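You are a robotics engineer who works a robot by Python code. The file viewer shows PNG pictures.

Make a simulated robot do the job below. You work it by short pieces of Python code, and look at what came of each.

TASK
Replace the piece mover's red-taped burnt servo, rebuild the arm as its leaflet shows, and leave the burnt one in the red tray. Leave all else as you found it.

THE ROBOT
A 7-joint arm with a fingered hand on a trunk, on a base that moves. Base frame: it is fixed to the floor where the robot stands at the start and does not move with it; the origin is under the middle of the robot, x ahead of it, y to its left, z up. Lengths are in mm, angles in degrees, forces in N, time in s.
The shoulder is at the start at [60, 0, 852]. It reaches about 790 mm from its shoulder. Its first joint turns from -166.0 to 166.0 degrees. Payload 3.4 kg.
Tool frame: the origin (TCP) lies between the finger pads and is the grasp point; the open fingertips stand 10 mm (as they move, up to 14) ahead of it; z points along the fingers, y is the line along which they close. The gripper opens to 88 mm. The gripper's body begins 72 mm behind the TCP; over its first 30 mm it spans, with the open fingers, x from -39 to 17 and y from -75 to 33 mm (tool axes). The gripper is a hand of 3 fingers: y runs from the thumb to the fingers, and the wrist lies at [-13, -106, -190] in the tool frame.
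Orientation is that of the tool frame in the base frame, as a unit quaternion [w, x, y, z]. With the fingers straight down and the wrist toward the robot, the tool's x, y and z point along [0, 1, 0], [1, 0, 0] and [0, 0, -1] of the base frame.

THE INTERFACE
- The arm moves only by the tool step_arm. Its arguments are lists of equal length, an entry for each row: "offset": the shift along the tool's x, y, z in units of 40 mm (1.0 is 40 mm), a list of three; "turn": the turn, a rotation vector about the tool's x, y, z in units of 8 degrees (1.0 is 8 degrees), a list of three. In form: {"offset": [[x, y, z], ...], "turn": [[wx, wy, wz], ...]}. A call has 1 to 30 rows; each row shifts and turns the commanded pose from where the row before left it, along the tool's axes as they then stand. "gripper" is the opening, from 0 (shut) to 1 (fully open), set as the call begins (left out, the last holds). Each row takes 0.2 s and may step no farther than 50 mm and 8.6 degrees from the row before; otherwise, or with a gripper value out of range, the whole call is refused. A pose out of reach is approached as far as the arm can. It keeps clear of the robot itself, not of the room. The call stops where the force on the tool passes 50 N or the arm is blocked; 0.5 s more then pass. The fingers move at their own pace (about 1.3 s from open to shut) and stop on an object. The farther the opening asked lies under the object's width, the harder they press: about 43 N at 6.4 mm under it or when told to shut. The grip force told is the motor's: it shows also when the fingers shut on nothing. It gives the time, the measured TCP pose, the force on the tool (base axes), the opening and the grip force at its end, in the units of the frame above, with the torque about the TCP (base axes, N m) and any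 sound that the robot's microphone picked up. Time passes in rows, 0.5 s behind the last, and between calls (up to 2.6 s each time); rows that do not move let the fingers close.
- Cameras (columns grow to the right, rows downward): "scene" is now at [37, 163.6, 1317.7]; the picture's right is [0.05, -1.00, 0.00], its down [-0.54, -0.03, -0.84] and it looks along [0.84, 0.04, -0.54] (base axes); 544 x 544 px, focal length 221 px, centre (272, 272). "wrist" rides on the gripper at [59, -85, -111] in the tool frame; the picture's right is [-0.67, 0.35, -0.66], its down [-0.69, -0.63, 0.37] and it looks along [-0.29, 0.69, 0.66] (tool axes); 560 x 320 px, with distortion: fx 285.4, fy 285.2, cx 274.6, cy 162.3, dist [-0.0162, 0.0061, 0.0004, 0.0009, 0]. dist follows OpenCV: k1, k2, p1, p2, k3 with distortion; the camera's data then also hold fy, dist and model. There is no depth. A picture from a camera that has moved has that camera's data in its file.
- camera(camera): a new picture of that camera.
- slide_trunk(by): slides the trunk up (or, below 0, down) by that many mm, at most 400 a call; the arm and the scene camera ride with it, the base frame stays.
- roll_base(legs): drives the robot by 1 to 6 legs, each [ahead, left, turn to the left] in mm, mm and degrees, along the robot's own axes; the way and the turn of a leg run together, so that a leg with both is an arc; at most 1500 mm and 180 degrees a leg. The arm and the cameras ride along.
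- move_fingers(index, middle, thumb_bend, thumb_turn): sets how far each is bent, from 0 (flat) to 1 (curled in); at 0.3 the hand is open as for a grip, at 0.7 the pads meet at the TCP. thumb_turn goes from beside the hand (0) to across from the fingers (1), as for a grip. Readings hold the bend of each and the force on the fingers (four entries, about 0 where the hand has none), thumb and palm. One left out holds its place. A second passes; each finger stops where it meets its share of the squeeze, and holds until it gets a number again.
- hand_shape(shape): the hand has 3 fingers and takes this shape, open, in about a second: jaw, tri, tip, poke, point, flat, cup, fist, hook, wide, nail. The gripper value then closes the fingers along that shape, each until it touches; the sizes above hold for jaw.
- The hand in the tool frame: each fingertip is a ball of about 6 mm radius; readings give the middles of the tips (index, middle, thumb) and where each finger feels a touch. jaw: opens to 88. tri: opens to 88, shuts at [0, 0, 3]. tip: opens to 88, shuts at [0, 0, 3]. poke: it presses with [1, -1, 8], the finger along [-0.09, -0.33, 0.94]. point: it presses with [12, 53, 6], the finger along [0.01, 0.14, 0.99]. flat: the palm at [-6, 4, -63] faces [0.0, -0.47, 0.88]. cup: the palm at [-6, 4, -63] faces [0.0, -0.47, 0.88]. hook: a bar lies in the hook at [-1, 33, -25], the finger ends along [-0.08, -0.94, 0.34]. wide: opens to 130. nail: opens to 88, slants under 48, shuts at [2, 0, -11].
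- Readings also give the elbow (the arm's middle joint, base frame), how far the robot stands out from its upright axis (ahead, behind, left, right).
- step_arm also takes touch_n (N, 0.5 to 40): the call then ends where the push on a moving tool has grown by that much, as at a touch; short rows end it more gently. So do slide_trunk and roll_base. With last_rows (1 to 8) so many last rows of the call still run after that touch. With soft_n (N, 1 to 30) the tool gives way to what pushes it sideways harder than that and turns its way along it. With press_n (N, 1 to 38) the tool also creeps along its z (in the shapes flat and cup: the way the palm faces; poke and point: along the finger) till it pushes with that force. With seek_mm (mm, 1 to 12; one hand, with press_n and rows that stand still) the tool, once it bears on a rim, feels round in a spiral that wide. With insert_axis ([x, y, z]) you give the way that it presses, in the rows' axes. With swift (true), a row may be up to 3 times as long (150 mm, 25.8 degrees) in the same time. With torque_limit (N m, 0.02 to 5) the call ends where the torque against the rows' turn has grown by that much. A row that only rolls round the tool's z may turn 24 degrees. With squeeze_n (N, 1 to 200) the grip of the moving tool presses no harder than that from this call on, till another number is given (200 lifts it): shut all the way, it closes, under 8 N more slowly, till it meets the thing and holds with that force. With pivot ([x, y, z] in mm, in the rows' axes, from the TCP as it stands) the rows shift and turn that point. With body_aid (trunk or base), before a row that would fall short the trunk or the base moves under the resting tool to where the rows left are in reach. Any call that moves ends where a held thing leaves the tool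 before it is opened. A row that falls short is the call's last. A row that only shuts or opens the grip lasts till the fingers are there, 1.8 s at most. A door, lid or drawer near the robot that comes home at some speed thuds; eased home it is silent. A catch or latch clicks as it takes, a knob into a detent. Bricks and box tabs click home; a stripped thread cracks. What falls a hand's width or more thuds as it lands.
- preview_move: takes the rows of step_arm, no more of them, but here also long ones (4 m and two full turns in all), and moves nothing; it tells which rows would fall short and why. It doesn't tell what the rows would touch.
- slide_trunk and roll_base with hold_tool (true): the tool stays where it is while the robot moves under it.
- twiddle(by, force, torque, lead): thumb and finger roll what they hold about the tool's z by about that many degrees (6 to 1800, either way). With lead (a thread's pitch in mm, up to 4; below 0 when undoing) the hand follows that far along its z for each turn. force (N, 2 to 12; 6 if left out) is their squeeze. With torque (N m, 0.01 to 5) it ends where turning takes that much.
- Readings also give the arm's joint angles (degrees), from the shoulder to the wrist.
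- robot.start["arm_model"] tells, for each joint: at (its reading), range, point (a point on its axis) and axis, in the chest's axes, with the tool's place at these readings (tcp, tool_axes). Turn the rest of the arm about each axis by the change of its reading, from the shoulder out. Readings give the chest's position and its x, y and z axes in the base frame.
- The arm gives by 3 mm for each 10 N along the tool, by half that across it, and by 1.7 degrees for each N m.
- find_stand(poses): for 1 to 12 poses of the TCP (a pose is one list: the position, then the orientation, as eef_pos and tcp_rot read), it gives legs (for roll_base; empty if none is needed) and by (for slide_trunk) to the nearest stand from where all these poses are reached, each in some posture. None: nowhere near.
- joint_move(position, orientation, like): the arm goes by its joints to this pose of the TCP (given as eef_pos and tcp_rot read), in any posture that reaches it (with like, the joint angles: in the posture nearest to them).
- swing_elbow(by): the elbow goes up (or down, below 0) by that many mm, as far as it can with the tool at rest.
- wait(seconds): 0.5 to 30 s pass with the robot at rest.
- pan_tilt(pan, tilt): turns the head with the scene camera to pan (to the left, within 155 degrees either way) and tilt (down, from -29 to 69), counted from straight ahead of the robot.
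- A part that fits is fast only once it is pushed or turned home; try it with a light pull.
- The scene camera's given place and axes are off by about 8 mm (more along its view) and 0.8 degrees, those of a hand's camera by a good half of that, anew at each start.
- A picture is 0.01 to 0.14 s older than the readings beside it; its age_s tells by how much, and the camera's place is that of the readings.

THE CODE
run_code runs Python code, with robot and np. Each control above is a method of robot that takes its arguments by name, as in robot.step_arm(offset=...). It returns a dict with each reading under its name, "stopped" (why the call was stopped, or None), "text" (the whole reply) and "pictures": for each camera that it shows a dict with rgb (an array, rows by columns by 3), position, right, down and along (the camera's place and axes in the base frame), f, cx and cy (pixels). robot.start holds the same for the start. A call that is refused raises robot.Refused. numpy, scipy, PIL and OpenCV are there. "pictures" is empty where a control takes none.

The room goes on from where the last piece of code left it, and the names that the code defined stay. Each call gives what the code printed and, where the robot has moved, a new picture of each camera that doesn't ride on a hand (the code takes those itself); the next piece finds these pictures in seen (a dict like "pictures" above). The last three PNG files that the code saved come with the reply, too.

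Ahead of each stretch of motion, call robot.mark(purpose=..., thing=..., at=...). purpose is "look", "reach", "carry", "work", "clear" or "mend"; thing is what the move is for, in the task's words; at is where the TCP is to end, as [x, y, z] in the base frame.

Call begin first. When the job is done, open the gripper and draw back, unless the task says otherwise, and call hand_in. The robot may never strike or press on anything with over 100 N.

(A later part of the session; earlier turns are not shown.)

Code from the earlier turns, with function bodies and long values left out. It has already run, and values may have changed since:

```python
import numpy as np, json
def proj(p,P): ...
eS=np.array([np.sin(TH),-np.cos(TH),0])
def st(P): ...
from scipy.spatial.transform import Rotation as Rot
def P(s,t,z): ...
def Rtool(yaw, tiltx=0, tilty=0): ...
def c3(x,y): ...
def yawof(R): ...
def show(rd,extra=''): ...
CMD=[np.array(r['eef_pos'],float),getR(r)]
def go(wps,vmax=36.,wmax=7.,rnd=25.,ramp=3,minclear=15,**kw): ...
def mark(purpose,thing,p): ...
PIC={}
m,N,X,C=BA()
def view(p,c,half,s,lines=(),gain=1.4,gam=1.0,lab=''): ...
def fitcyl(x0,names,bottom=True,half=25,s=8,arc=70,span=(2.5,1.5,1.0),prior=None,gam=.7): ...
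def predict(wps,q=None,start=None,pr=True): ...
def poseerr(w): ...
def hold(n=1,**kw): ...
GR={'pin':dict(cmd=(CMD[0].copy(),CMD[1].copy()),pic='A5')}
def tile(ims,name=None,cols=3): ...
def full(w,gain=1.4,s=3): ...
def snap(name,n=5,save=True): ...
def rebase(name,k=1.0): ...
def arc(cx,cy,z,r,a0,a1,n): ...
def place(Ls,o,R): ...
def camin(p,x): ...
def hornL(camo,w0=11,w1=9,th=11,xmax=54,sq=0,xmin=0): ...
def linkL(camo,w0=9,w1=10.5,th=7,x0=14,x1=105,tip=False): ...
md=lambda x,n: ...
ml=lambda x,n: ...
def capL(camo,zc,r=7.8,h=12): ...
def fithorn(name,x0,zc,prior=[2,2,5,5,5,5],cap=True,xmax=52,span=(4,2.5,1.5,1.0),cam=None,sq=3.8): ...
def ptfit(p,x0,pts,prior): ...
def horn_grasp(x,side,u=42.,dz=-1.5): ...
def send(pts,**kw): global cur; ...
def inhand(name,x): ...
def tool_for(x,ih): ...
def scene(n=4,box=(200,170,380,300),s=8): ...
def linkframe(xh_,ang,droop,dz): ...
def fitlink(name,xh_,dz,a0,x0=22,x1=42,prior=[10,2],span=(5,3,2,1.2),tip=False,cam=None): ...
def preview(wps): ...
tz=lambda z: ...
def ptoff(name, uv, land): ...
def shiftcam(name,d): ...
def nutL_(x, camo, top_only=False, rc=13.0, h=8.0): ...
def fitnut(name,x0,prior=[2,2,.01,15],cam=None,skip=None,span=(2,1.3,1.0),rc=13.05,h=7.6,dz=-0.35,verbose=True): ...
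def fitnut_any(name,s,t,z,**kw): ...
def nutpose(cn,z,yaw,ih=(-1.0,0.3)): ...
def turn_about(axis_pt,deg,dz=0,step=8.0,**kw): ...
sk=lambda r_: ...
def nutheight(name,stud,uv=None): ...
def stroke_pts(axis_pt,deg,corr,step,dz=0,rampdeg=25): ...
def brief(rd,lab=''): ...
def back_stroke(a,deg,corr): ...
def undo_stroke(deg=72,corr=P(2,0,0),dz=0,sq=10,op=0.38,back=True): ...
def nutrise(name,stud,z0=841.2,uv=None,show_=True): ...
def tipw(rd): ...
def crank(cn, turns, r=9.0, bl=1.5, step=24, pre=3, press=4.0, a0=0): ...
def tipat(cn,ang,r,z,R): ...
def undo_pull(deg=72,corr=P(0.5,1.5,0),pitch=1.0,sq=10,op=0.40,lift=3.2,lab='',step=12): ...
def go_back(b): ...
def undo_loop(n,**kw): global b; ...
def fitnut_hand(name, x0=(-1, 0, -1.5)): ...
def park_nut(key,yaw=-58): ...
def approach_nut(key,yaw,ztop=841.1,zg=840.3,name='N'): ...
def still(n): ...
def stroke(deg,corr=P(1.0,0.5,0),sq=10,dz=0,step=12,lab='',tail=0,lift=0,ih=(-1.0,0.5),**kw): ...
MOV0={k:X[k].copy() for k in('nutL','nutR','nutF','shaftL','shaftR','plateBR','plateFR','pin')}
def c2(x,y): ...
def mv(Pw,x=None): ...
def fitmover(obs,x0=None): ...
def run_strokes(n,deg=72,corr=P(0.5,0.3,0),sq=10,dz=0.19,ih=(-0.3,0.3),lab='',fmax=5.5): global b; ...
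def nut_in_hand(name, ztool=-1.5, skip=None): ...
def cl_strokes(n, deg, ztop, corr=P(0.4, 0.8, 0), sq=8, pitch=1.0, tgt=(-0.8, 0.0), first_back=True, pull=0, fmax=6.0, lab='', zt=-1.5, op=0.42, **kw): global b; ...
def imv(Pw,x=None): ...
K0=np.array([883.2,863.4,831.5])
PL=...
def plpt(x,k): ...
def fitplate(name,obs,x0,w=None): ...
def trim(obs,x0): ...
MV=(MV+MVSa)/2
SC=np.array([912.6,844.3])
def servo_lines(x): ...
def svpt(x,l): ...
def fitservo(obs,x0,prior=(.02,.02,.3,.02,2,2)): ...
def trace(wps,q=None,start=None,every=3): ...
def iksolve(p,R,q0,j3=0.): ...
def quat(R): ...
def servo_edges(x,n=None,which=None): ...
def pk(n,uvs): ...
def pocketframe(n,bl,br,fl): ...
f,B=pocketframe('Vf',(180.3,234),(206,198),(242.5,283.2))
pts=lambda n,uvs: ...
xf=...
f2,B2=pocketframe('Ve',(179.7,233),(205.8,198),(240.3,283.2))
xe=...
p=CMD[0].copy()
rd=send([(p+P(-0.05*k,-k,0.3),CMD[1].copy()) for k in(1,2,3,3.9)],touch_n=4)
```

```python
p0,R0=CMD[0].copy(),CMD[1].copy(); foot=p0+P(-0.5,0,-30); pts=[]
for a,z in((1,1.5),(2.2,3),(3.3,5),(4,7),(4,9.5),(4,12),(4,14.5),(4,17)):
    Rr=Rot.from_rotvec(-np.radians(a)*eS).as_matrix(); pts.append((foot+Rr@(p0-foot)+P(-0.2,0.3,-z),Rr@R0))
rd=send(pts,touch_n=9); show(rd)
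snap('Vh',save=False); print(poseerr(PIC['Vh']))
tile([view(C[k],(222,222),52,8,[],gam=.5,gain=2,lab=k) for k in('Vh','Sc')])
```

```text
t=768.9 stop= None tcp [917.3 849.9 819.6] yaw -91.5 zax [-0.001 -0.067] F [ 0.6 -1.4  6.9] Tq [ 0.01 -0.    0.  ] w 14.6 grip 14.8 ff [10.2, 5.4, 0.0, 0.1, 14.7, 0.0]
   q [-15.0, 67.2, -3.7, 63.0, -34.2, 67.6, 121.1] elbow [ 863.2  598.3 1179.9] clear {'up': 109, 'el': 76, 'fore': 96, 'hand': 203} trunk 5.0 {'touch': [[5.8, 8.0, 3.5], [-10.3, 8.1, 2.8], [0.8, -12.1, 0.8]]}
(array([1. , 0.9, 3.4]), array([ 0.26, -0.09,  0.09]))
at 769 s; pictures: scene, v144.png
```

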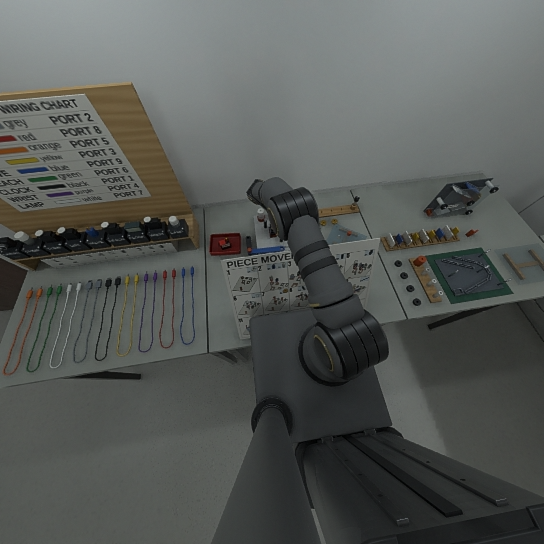

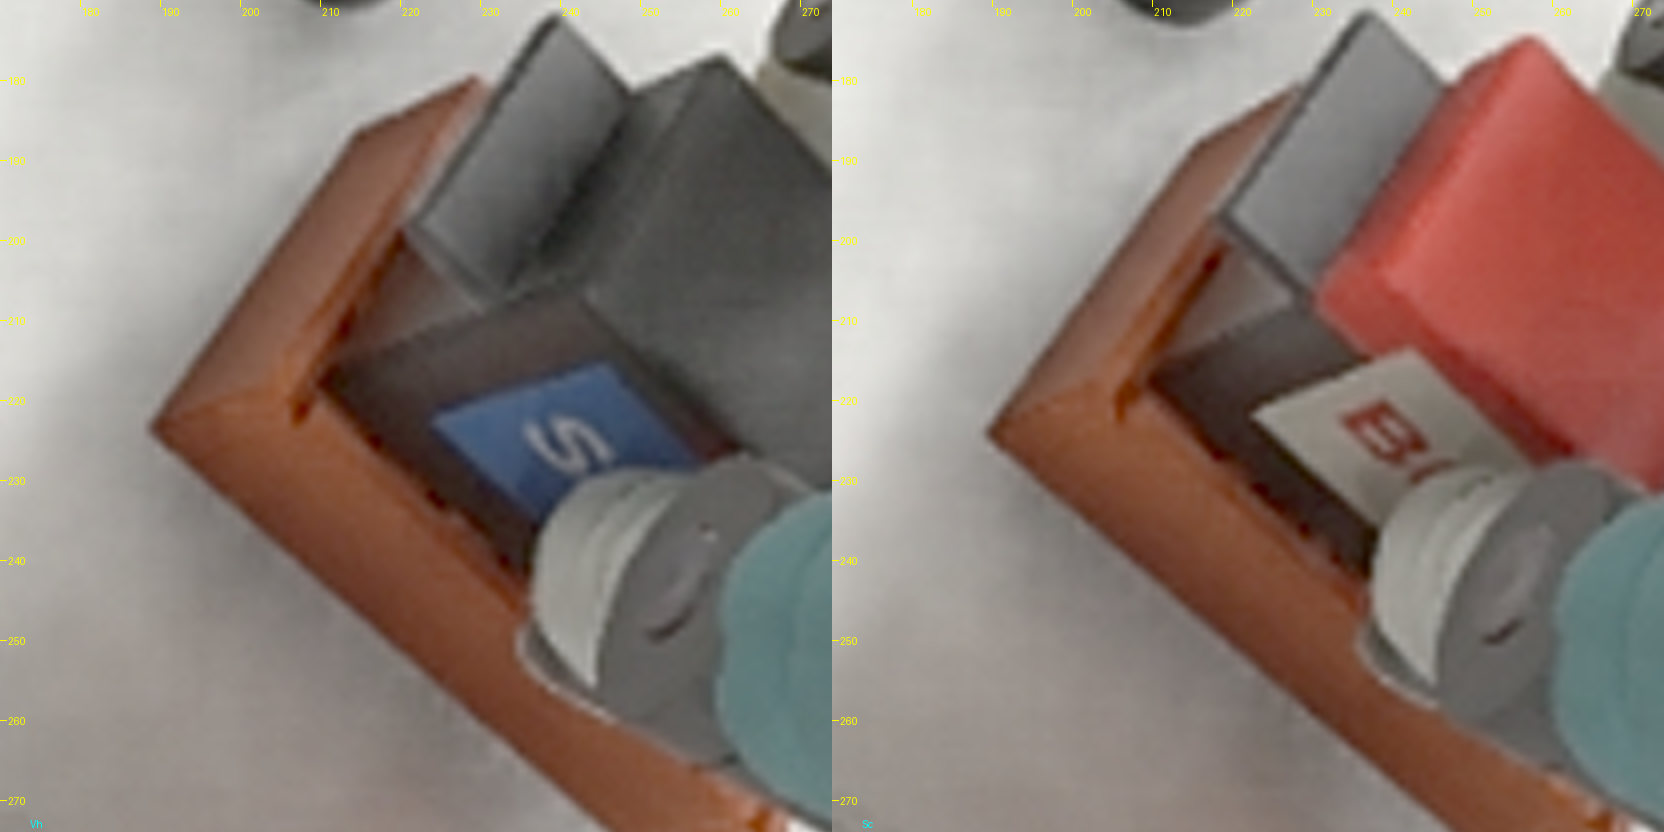

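```python
mark('clear','the spare servo',P(917,850,870))
rd=send([(CMD[0]+[0,0,2.2],CMD[1].copy())]*3,gripper=0.38); brief(rd)
snap('Vi',n=3,save=False); rebase('Vi',0.7)
rd=go([(P(917,850,868),Rtool(-88))],vmax=14,ramp=2); brief(rd)
snap('Vj'); print(poseerr(PIC['Vj']))
for k in('shaftL','shaftR','nutR','nutF','micro','plateBR'): print(k,(proj(C['Vj'],mv(MOV0[k]))[0]*3+1.5).round())
xs=np.r_[st(mv(P(*SC,0)))[:2],826.3,-90+MV[2],0,0]
tile([view(C[k],(215,240),55,7,servo_lines(xs),gam=.55,gain=1.8,lab=k) for k in('Vj','Sa')])
```

```text
t=770.1 None [916.4 850.2 816.2] yaw -91 F [-0.3 -0.4  0.3] Tz 0.0 w 33.1 tips [[6.0, 23.0, 3.0], [-9.0, 23.0, 3.0], [-0.0, -23.0, 2.0]] q [-15.0, 67.0, -4.0, 63.0, -34.0, 68.0, 121.0]
 t=771.8 None [917.2 849.  867.8] yaw -88 F [-0.1  0.2  0.3] Tz 0.02 w 34.6 tips [[5.0, 23.0, 3.0], [-9.0, 23.0, 3.0], [1.0, -24.0, 2.0]] q [-17.0, 56.0, -5.0, 74.0, -36.0, 63.0, 121.0]
(array([ 0.6, -0.7,  0.3]), array([-0.1 ,  0.09, -0.02]))
shaftL [ 566. 1084.]
shaftR [760. 730.]
nutR [654. 480.]
nutF [806. 998.]
micro [ 71. 597.]
plateBR [446. 260.]
at 772 s; pictures: scene, v145.png, v146.png
```

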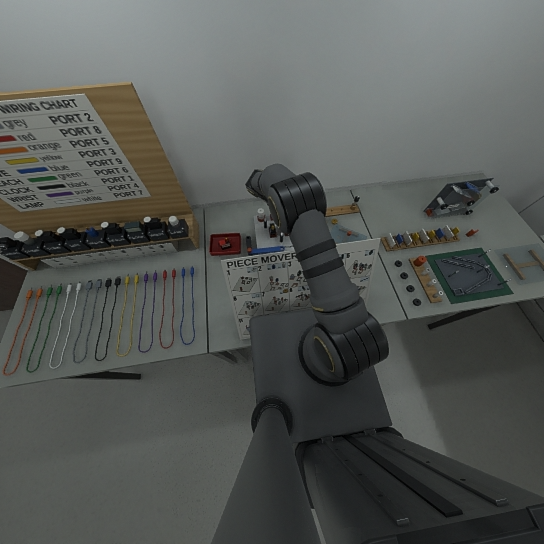

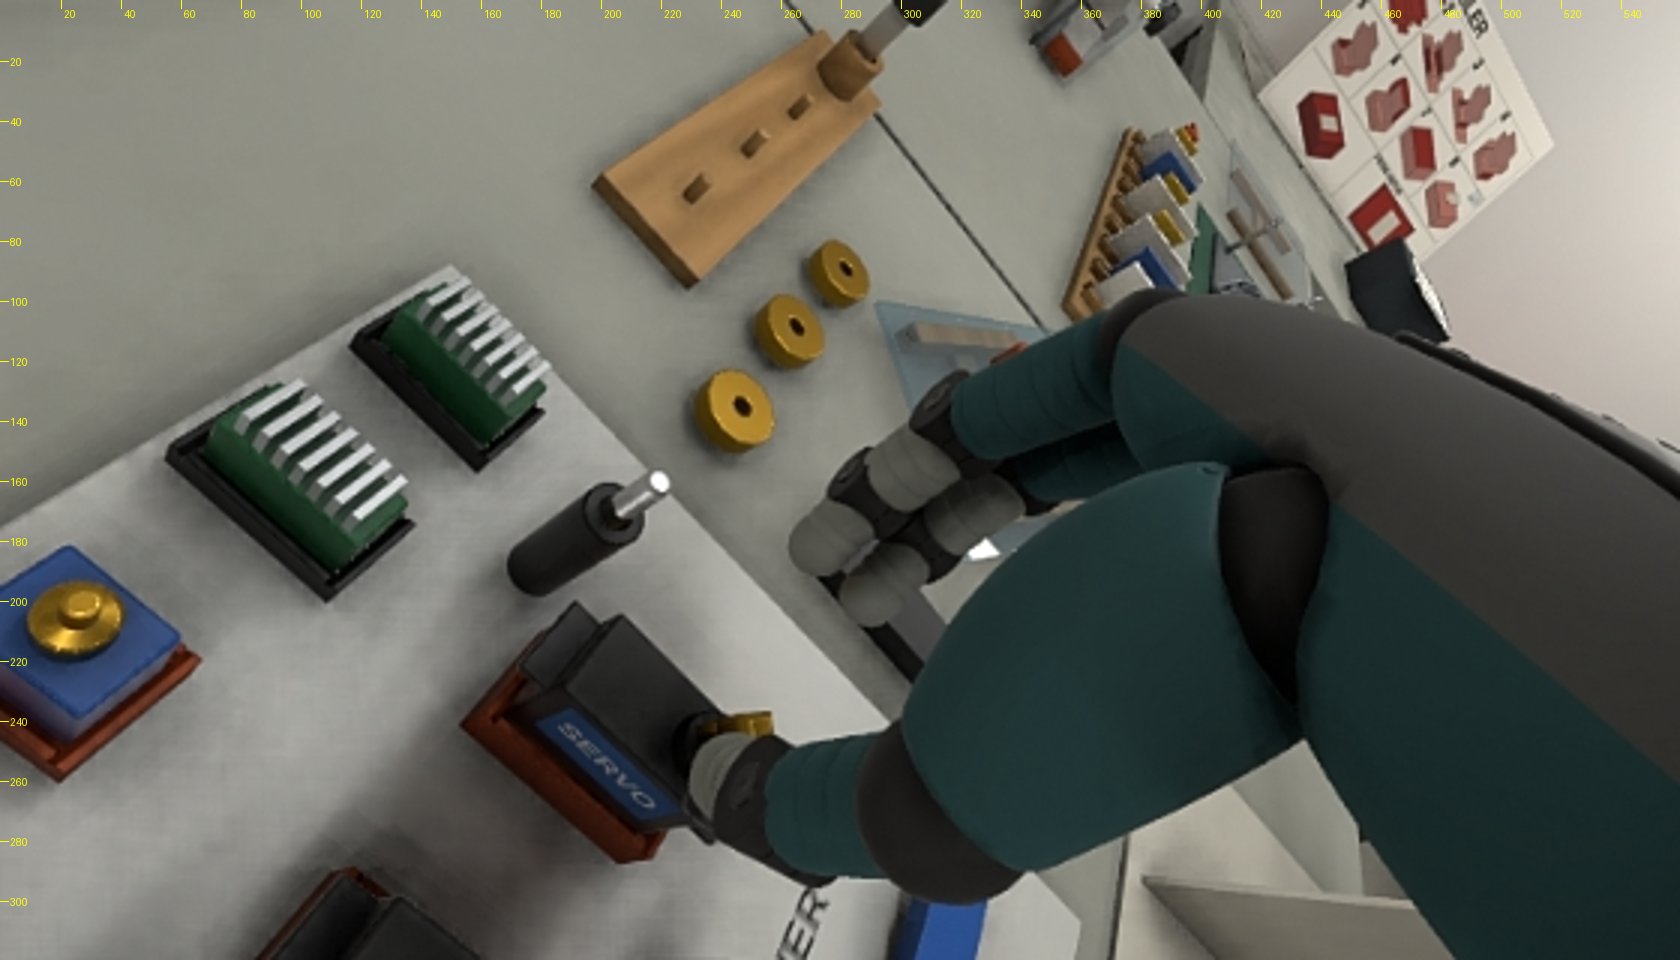

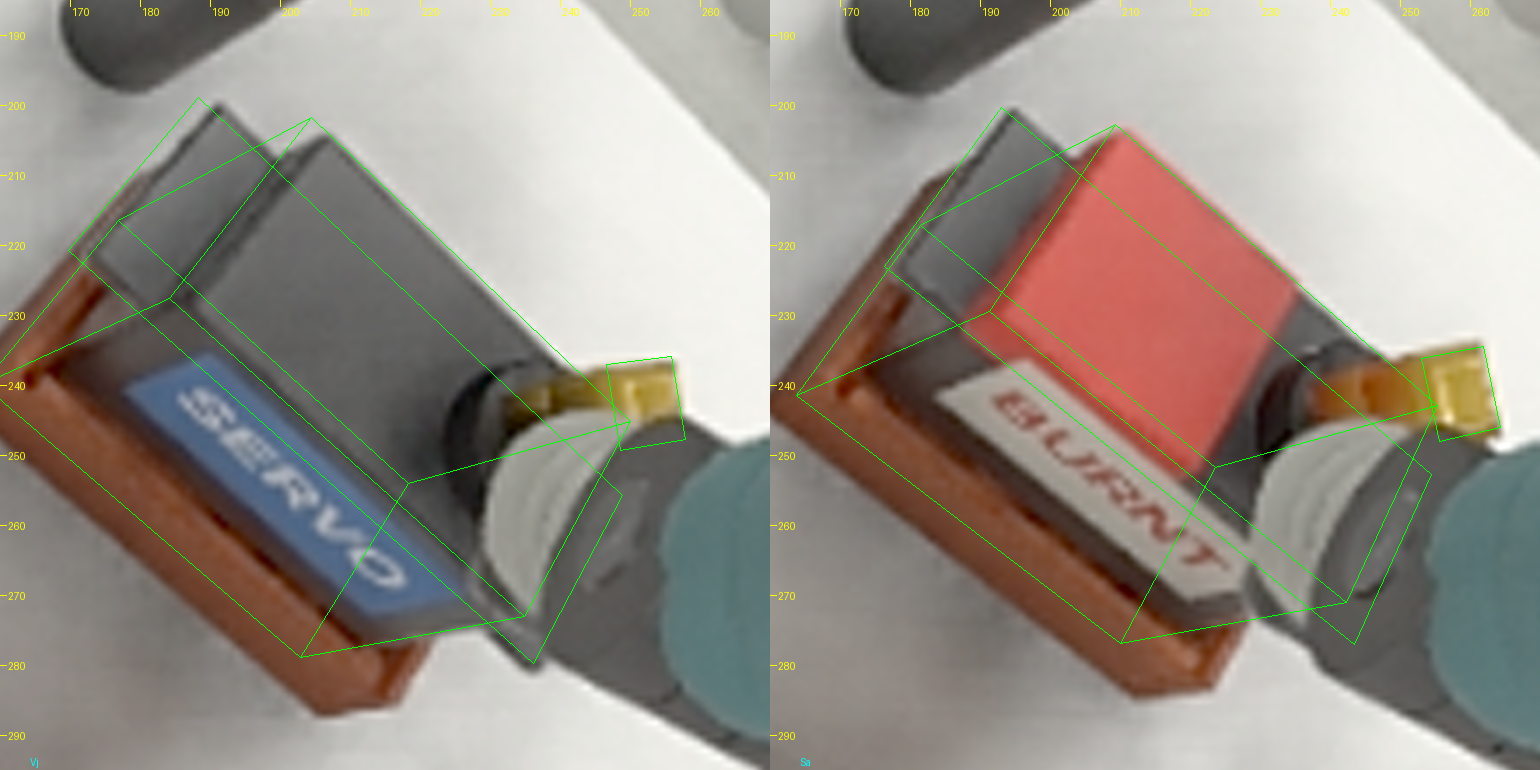

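```python
MV=(MV*0.4+0.6*fitmover([('Vj','nutR',c3(660,483)),('Vj','micro',c3(81,603)),('Vj','plateBR',c3(451,264))])); print(MV)
rebase('Vj',0.7)
kp=plpt(GR['plate'],'knob'); print(st(kp)); kc=kp*[1,1,0]; yP=-57
mark('reach',"the clear plate's red knob",nutpose(kc,805.5,yP,(-1.4,0))[0])
wps=[(P(945,845,885),Rtool(-86)),(P(1110,800,880),Rtool(-62)),nutpose(kc,862,yP,(-1.4,0)),nutpose(kc,826,yP,(-1.4,0))]
predict(wps+[nutpose(kc,805,yP,(-1.4,0))])
rd=go(wps,vmax=32,rnd=20); show(rd)
snap('La',save=False); print(poseerr(PIC['La']))
x,ims=fitcyl(np.r_[st(kp),7.2,15],['La'],prior=[3,3,.01,.3,.3],span=(4,2.5,1.2),half=30); tile(ims); full(PIC['La'])
```

```text
mover [ 2.95  3.76 -0.62] res [-0.4  0.5  0.3 -0.2 -0.3 -0. ]
[ 2.84949916  4.27807541 -0.62732974]
[1156.7  789.5  809.5]
pred q [ -6.  57. -32. 101. -65.   1. 114.] elbow [ 919.1  587.  1230.1] end {'up': 139, 'el': 124, 'fore': 55, 'hand': 79} worst {'up': 139, 'el': 124, 'fore': 55, 'hand': 71} err 0.0
 t=774.6 stop= None tcp [1155.8  790.4  825. ] yaw -56.9 zax [ 0.002 -0.   ] F [-0.  -0.7 -0.5] Tq [-0.   -0.03 -0.04] w 34.6 grip 0.0 ff [0.0, 0.0, 0.0, 0.0, 0.1, 0.0]
   q [-1.1, 51.0, -27.0, 102.4, -64.2, 5.0, 107.8] elbow [ 933.2  569.4 1251.5] clear {'up': 156, 'el': 148, 'fore': 60, 'hand': 74} trunk 5.0 {}
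(array([ 0.6, -0.1, -0.2]), array([-0.08,  0.02,  0.12]))
fit [1158.89  789.4   809.5     7.34   15.01] n 52 med 0.13
at 775 s; pictures: scene, v147.png, v148.png
```

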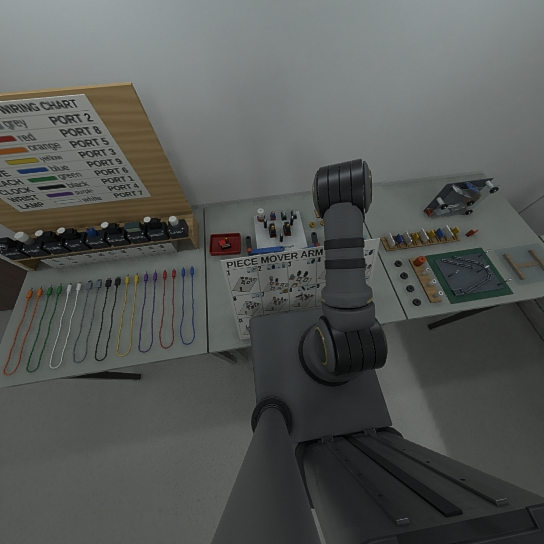

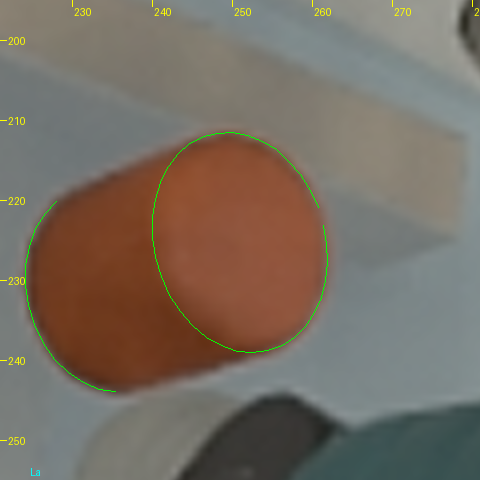

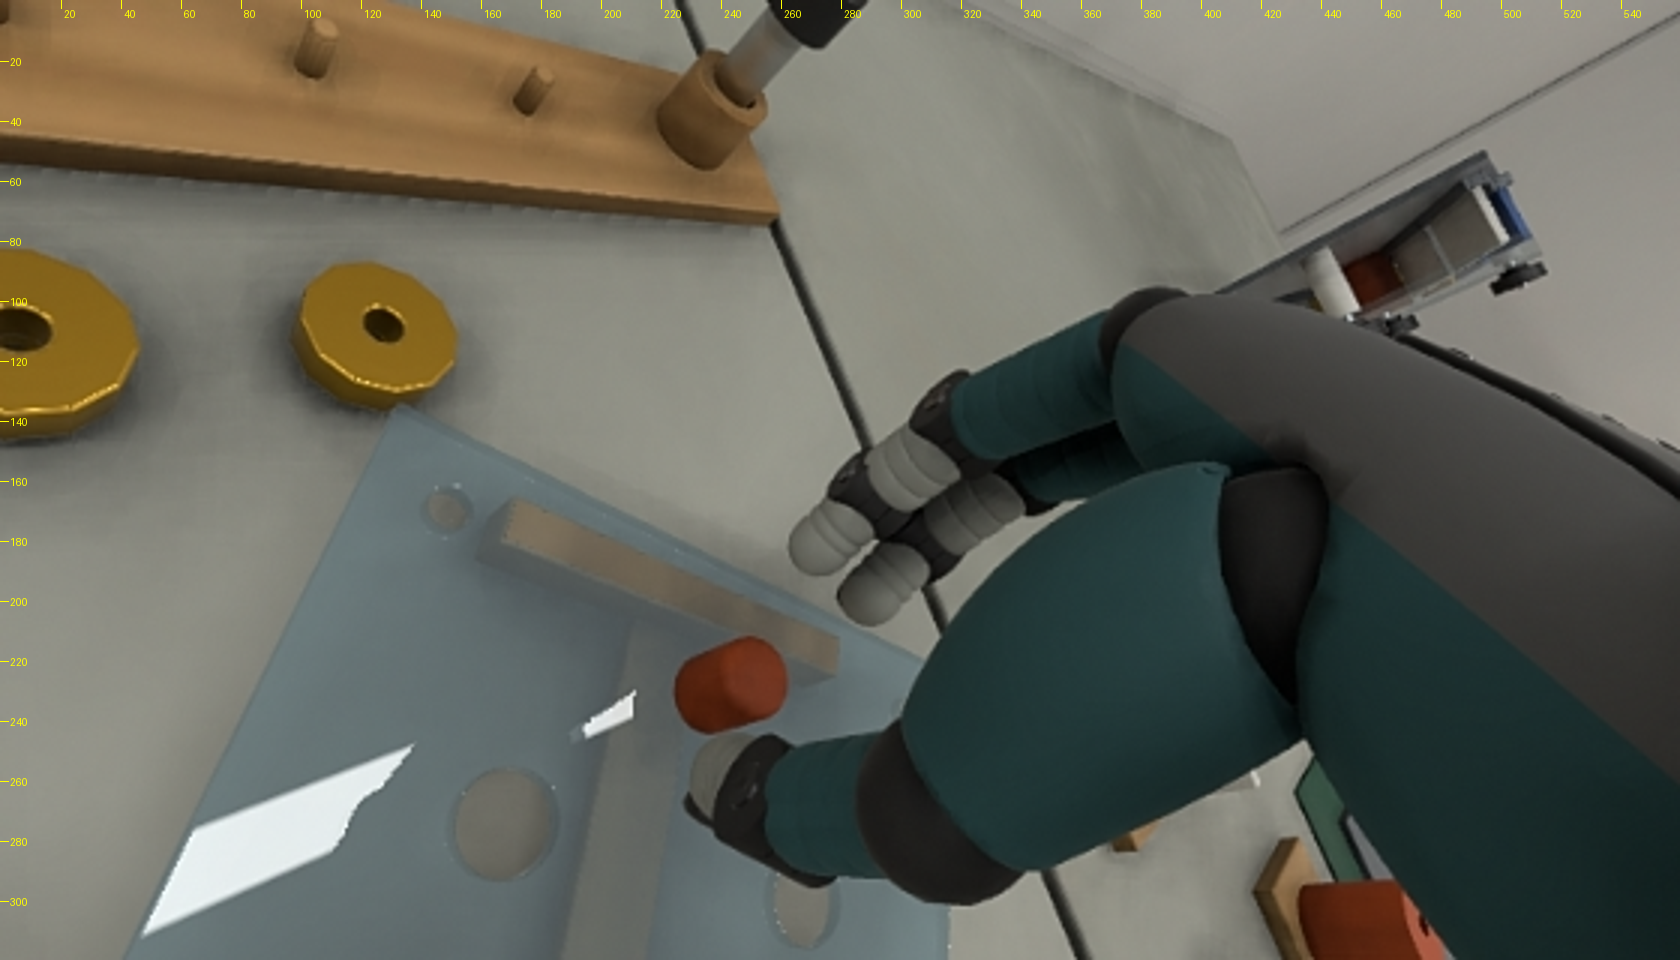

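```python
rebase('La',0.7); kc=P(1158.0,789.4,0)
rd=go([nutpose(kc,806.3,yP,(-1.5,0))],vmax=5,ramp=1,touch_n=3); brief(rd)
snap('Lb',save=False); print(poseerr(PIC['Lb']))
x,ims=fitcyl(np.r_[1158,789.4,810.3,7.2,15],['Lb'],prior=[3,3,.01,.3,.3],span=(4,2.5,1.2),half=35); tile(ims)
print(C['Lb']['tR'].T@(P(*x[:3])-C['Lb']['tp']))
```

```text
t=776.0 None [1156.7  789.2  808. ] yaw -57 F [0.8 0.3 0.1] Tz 0.0 w 34.6 tips [[5.0, 23.0, 3.0], [-9.0, 23.0, 3.0], [1.0, -24.0, 2.0]] q [-5.0, 56.0, -31.0, 101.0, -63.0, 1.0, 111.0]
(array([-0.6, -1. ,  1.6]), array([-0.05, -0.02,  0.12]))
fit [1158.51  789.04  810.3     7.46   14.93] n 51 med 0.12
[-1.57223271  1.25752109 -2.40063817]
at 776 s; pictures: scene, v149.png
```

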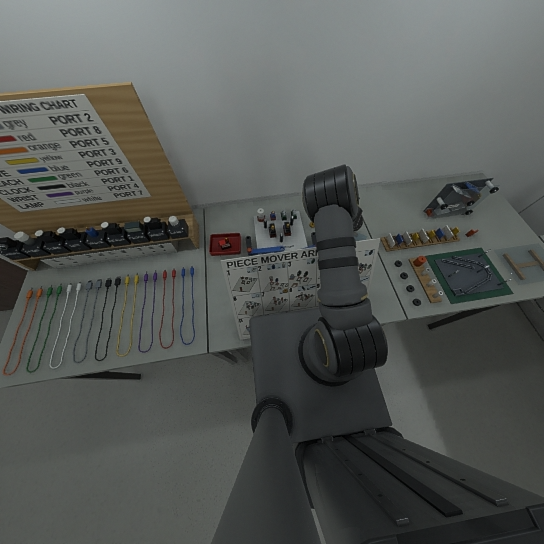

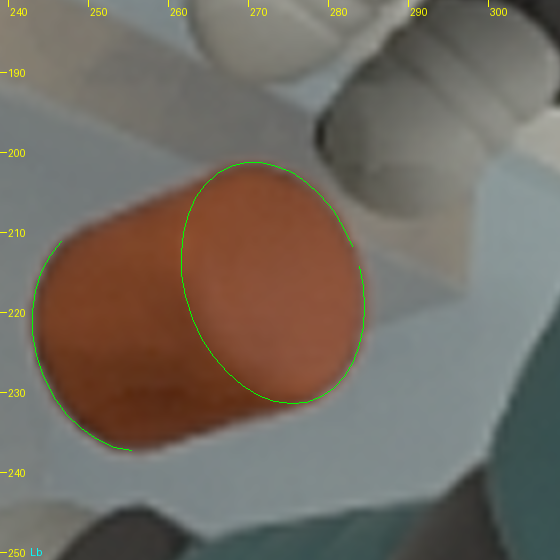

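```python
rd=send([(CMD[0]+CMD[1]@np.array([-0.3,0.3,0.8]),CMD[1].copy())],gripper=0.0,squeeze_n=14); brief(rd); print(rd['finger forces'],rd.get('touch'))
if rd['finger forces'][4]<9: rd=hold(2); print(rd['finger forces'],rd.get('touch'))
mark('carry','the clear plate, onto its three studs',mv(P(883.2,863.4,842)))
rd=go([(CMD[0]+[0,0,22],CMD[1])],vmax=6,ramp=2); brief(rd); print(rd['finger forces'],rd.get('touch'))
snap('Lc',save=True)
tile([view(C['Lc'],c_,32,8,[],gam=.7,gain=1.6) for c_ in((165,135),(188,265),(290,292))],cols=3)
```

```text
t=777.4 None [1156.2  790.2  806.3] yaw -57 F [0.2 0.6 2.1] Tz -0.03 w 7.6 tips [[5.0, 10.0, 4.0], [-9.0, 6.0, 4.0], [0.0, -14.0, 3.0]] q [-5.0, 56.0, -32.0, 101.0, -63.0, 1.0, 111.0]
[2.2, 1.0, 0.0, 0.0, 1.2, 0.0] [[5.4, 6.5, 7.1], [-5.4, 4.8, 5.9], [0.2, -9.2, 3.2]]
[5.2, 4.1, 0.1, 0.0, 9.1, 0.0] [[2.7, 5.2, 3.5], [-6.1, 3.9, 3.8], [0.2, -9.1, 2.5]]
 t=779.5 None [1158.2  790.9  827.3] yaw -57 F [-0.1 -0.1 -0.4] Tz 0.0 w 7.5 tips [[5.0, 9.0, 3.0], [-9.0, 8.0, 3.0], [1.0, -11.0, 2.0]] q [-1.0, 51.0, -27.0, 102.0, -63.0, 5.0, 107.0]
[7.6, 5.2, 0.1, 0.1, 12.0, 0.0] [[3.7, 5.9, 3.0], [-5.8, 4.9, 3.2], [0.6, -7.7, 1.1]]
at 780 s; pictures: scene, v150.png, v151.png
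```

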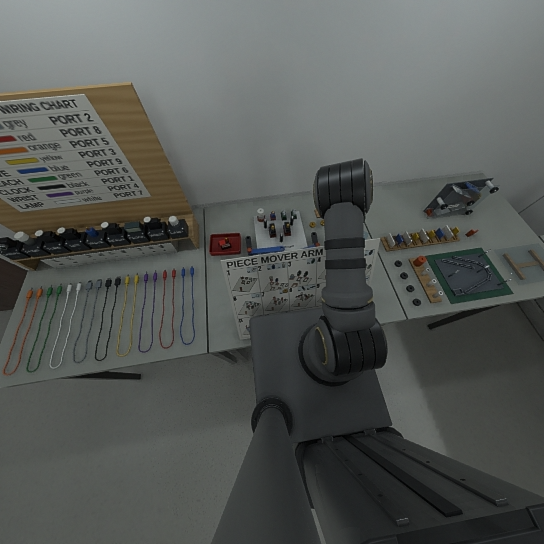

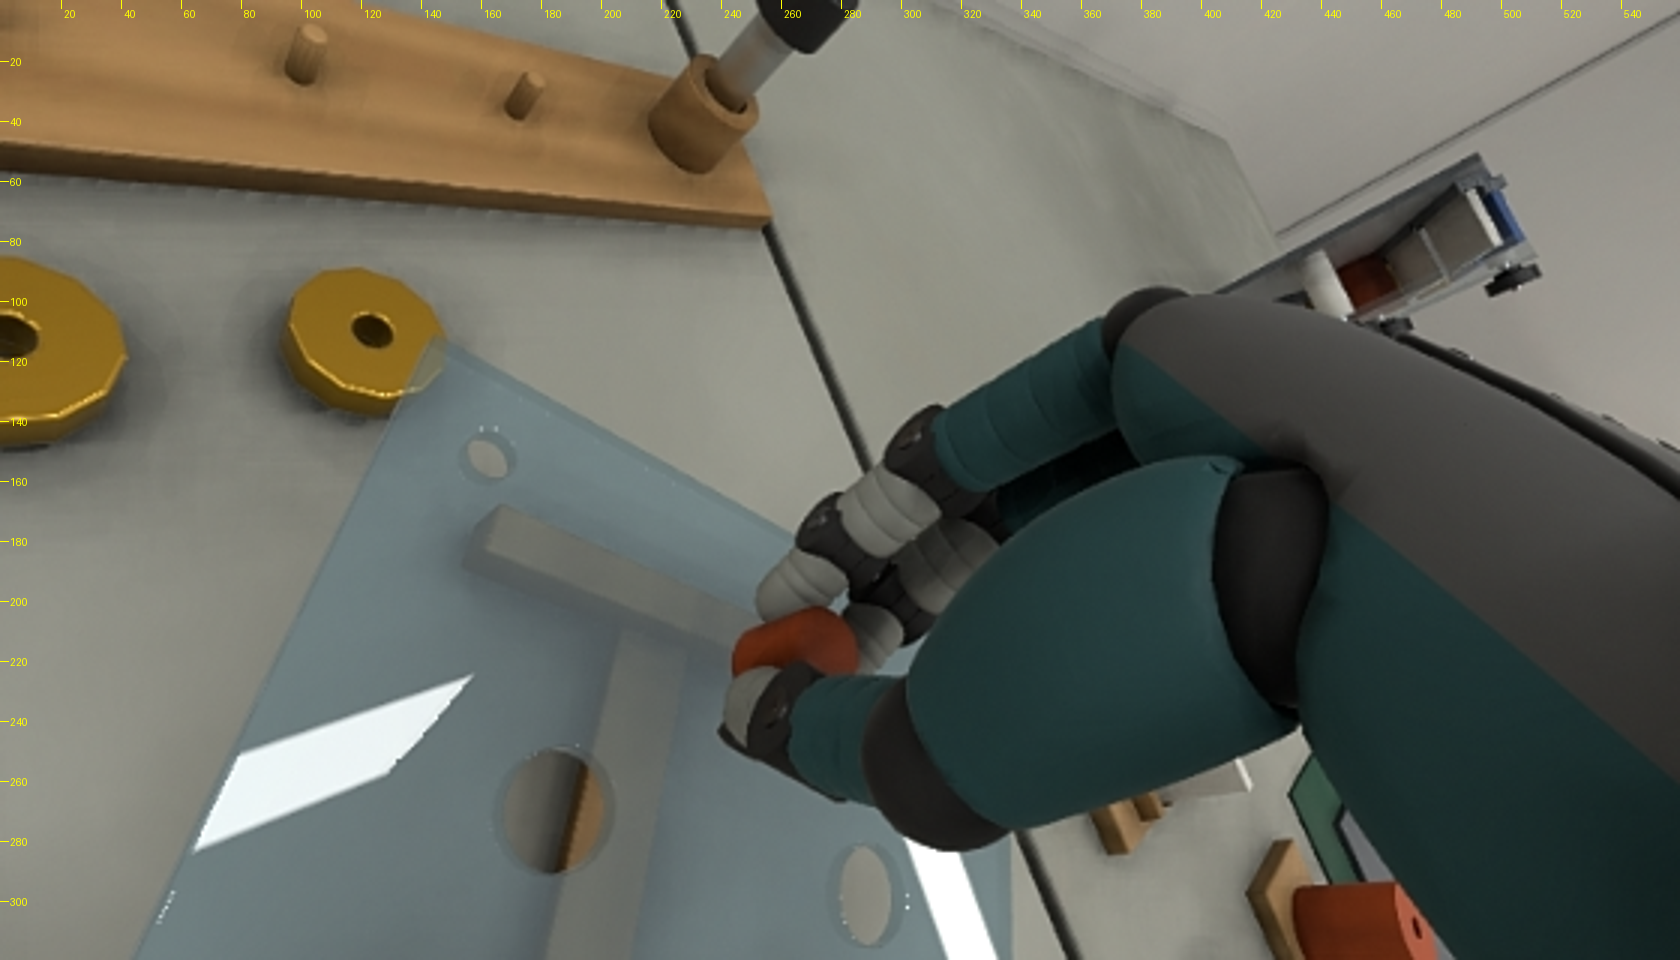

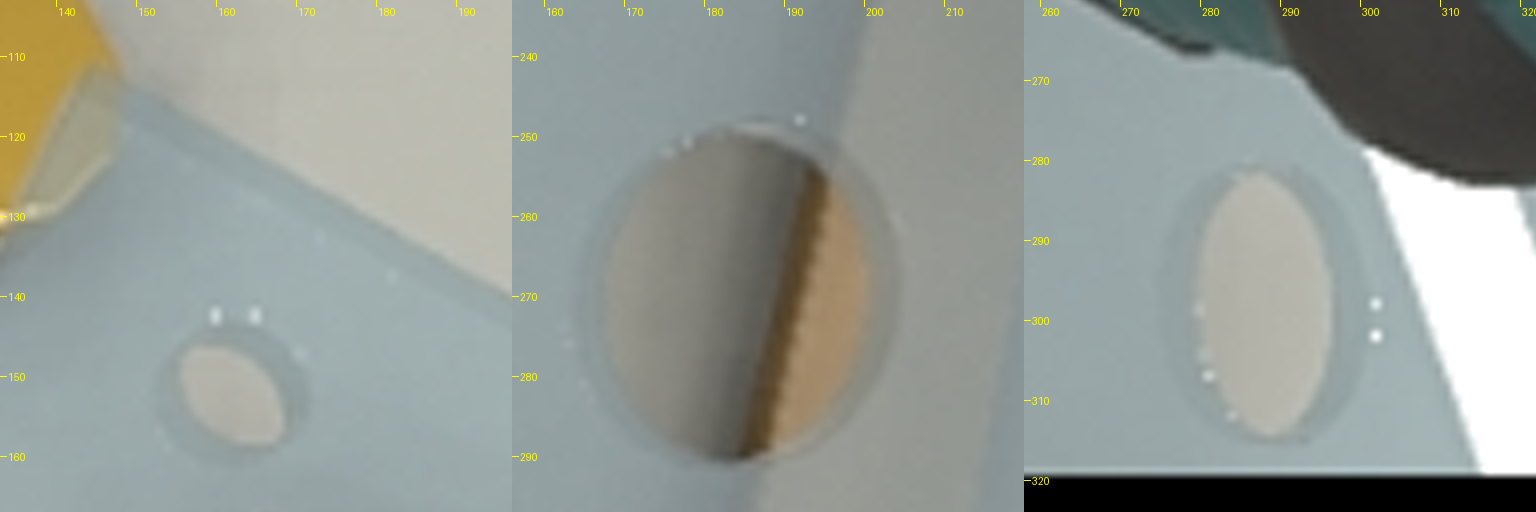

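```python
o=C['Lc']['tp']+C['Lc']['tR']@np.array([-1.5,0,11]); x0=np.r_[st(o),-37.4,0,0]
xp=fitplate('Lc',{'hL':(162,152.5),'sL':(184.1,270.1),'sR':(288,298),'BL':(144.5,111),'knob':(274,217)},x0,w={'knob':.5})
IHP=inhand('Lc',xp); print(IHP[0])
def plate_goal(dz=0): return np.r_[st(mv(P(*K0)))+[0,0,dz],MV[2],0,0]
tp,tR=tool_for(plate_goal(0),IHP); print(st(tp),yawof(tR),st(tR[:,2]*100))
rebase('Lc',0.6)
wps=[(CMD[0]+P(-8,0,50),CMD[1]),(P(1040,835,892),Rtool(-45)),(tp+[0,0,50],tR),(tp+[0,0,30],tR)]
q=predict(wps); predict([(tp,tR)],q=q,start=wps[-1])
rd=go(wps,vmax=26,wmax=5,rnd=18); show(rd)
snap('Ld'); print(poseerr(PIC['Ld']))
```

```text
plate [1156.9  789.6  818.5  -36.9    2.2    1.5] res [ 0.9 -0.2  0.2 -0.6 -0.3  0.2 -1.1  0.3  0.7  0.9]
[-0.55375573 -1.52302641  8.98182149]
[886.2 869.7 840.4] -20.64276298712115 [  2.6  -3.8 -99.9]
pred q [-11.  43.  -2.  98. -64.  19.  87.] elbow [ 885.9  550.9 1280.7] end {'up': 175, 'el': 179, 'fore': 106, 'hand': 122} worst {'up': 159, 'el': 153, 'fore': 61, 'hand': 71} err 0.0
pred q [-15.  48.  -7.  96. -68.  16.  94.] elbow [ 872.4  562.  1262.9] end {'up': 166, 'el': 159, 'fore': 93, 'hand': 121} worst {'up': 166, 'el': 159, 'fore': 93, 'hand': 121} err 0.0
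 t=783.2 stop= None tcp [885.6 871.2 871.9] yaw -20.7 zax [ 0.024 -0.034] F [ 0.4 -0.1 -0.5] Tq [0.01 0.04 0.04] w 7.9 grip 13.9 ff [8.6, 5.9, 0.0, 0.0, 12.7, 0.0]
   q [-10.0, 42.4, -0.9, 97.3, -63.1, 19.8, 85.7] elbow [ 887.9  548.6 1281.2] clear {'up': 176, 'el': 179, 'fore': 108, 'hand': 124} trunk 5.0 {'touch': [[3.5, 5.8, 3.6], [-6.4, 4.1, 2.8], [0.2, -8.1, 1.9]]}
(array([-0.4,  1.6,  1.9]), array([ 0.22,  0.03, -0.06]))
at 783 s; pictures: scene, v152.png
```

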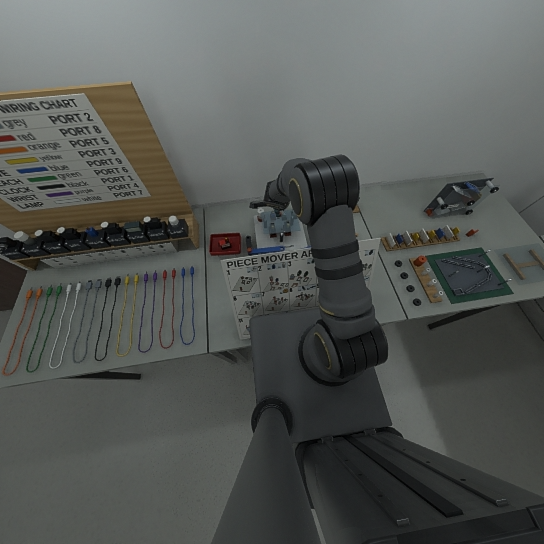

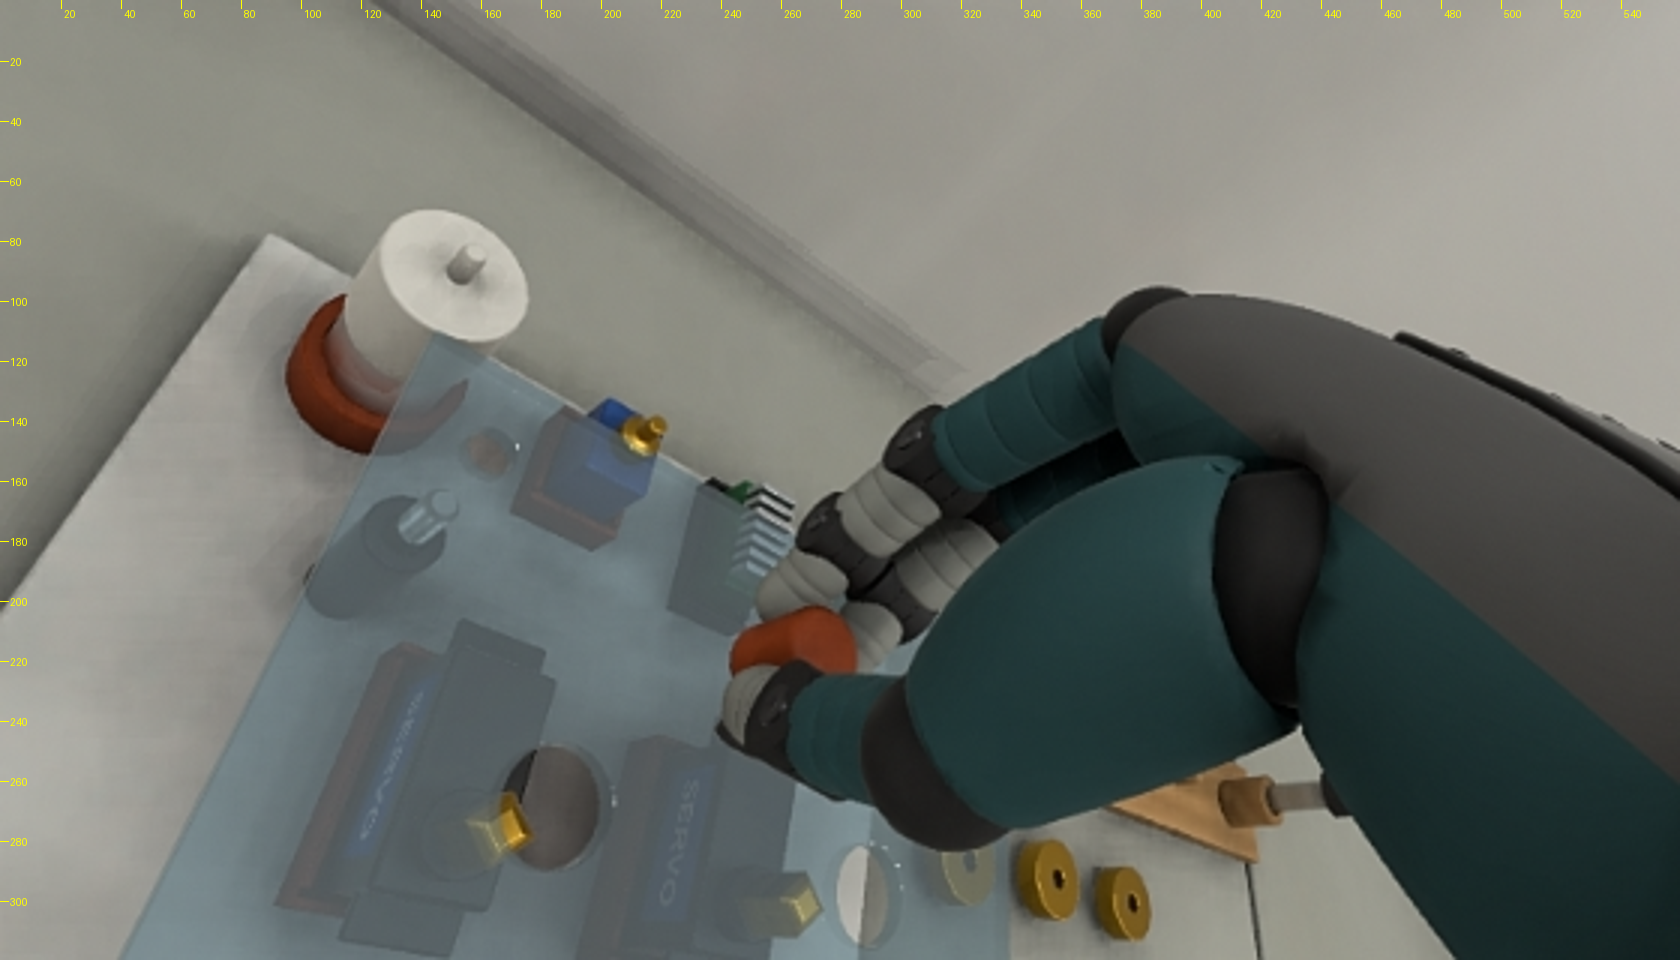

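```python
tile([view(C['Ld'],c_,35,8,[],gam=.7,gain=1.6) for c_ in((155,143),(178,270),(280,292))],cols=3)
tile([view(C['Kc'],c_,35,8,[],gam=.7,gain=1.6) for c_ in((160,143),(188,270),(290,292))],cols=3)
```

```text
at 783 s; pictures: v153.png, v154.png
```

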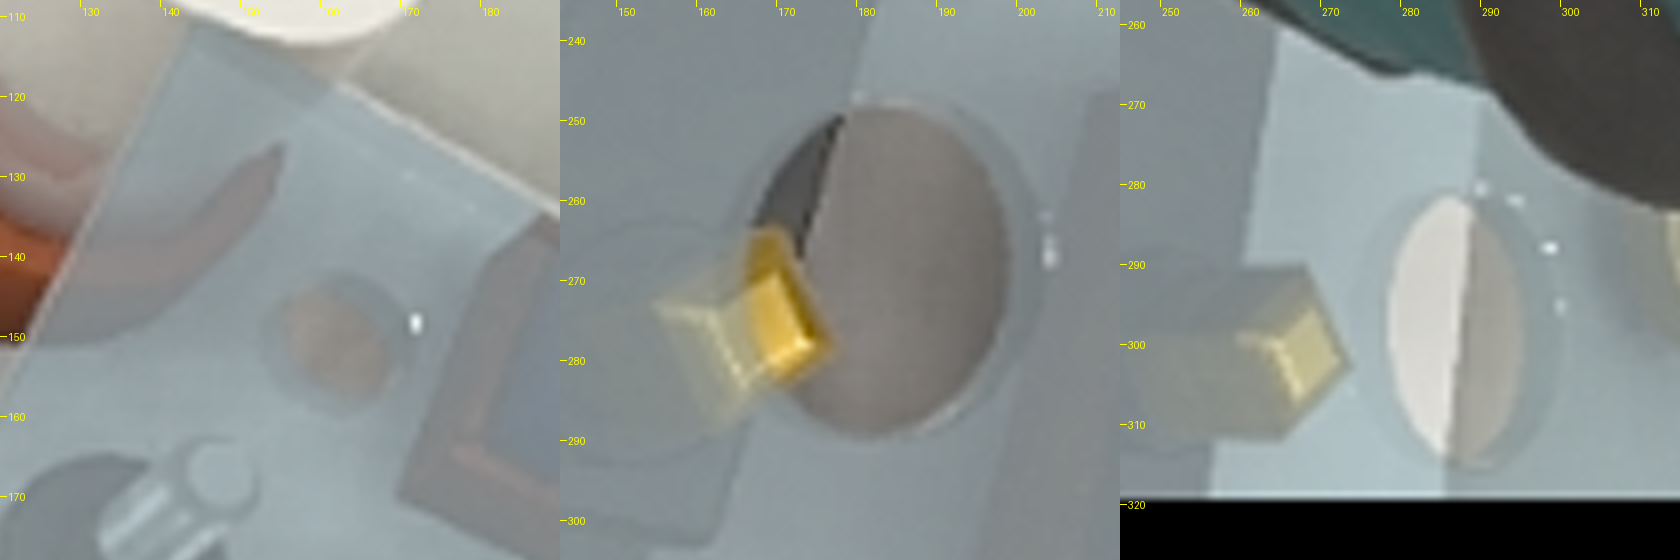

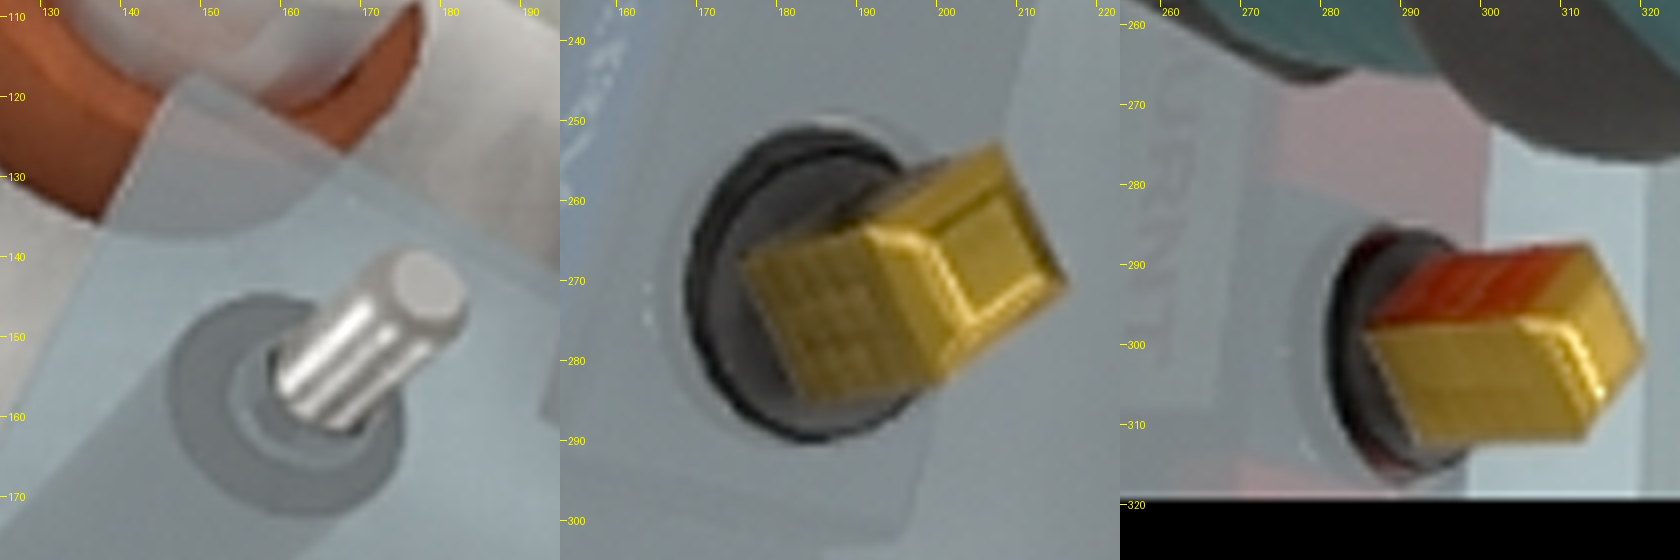

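```python
mk=fitmover([('Kc','nutL',(178.3,143.5)),('Kc','shaftL',(207,267)),('Kc','shaftR',(315.5,299.5))])
pk_=fitplate('Kc',{'hL':(165,155.5),'sL':(184.5,270.3),'sR':(289.5,301),'BL':(149.3,116.5),'knob':(273,217)},plate_goal(),w={'knob':.5})
def relplate(xp,mvx): return {k:(st(imv(plpt(xp,k),mvx))-(PL[k]+K0)).round(1).tolist() for k in('hL','hR','hF')}
print(relplate(pk_,mk))
md=fitmover([('Ld','nutL',(147.3,166.8)),('Ld','shaftL',(168.7,275.3)),('Ld','shaftR',(268,301)),('Ld','micro',(219,141.8)),('Ld','plateBL',(89.5,77.3))])
pd=fitplate('Ld',{'hL':(162,151),'sL':(182.4,269),'sR':(287,298),'BL':(145,110),'knob':(273.5,217)},plate_goal(31),w={'knob':.5})
print(relplate(pd,md))
```

```text
mover [ 1.32  4.69 -0.86] res [-0.6  1.3  0.2 -1.3 -0.   0.4]
plate [885.2 868.4 831.1  -1.6   1.4  -0.9] res [ 0.9  0.1  0.3 -1.3 -0.3  0.3 -1.6  0.1  1.3  1.9]
{'hL': [0.4, 1.1, -0.9], 'hR': [0.4, -0.3, 0.8], 'hF': [-0.6, 0.4, -1.9]}
mover [ 2.68  4.7  -1.  ] res [-0.4  1.1 -0.5 -0.8  0.8  0.2  0.  -0.9  0.4  0.2]
plate [885.7 869.4 863.5  -1.2   1.2  -0.3] res [ 0.9  0.1  0.2 -0.8 -0.3  0.3 -1.2  0.   0.7  0.9]
{'hL': [-0.7, 1.5, 31.9], 'hR': [-0.7, 1.2, 32.6], 'hF': [-0.9, 1.4, 30.7]}
at 783 s; pictures: none, as the robot has not moved
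```

```python
MV=(MV+md)/2
rd=go([(CMD[0]+P(0.8,-1.1,-7),CMD[1]),(CMD[0]+P(0.8,-1.1,-14),CMD[1])],vmax=4,ramp=1,rnd=2,touch_n=2); brief(rd)
snap('Le',save=False); print(poseerr(PIC['Le']))
tile([view(C['Le'],c_,35,8,[],gam=.7,gain=1.6) for c_ in((157,140),(183,270),(285,292))],cols=3)
for k in('micro','plateBL'): print(k,proj(C['Le'],mv(MOV0[k]))[0].round(1))
tile([view(C['Le'],proj(C['Le'],mv(MOV0[k]))[0],12,12,[],gam=.7) for k in('micro','plateBL')])
```

```text
t=784.7 None [885.4 869.3 858.2] yaw -21 F [ 0.5  0.6 -1. ] Tz -0.03 w 7.9 tips [[5.0, 8.0, 3.0], [-9.0, 8.0, 3.0], [1.0, -11.0, 2.0]] q [-12.0, 45.0, -4.0, 97.0, -65.0, 18.0, 90.0]
(array([-1.5,  0.8,  1.5]), array([ 0.21,  0.08, -0.06]))
micro [232.3 130.4]
plateBL [96.7 64. ]
at 785 s; pictures: scene, v155.png, v156.png
```

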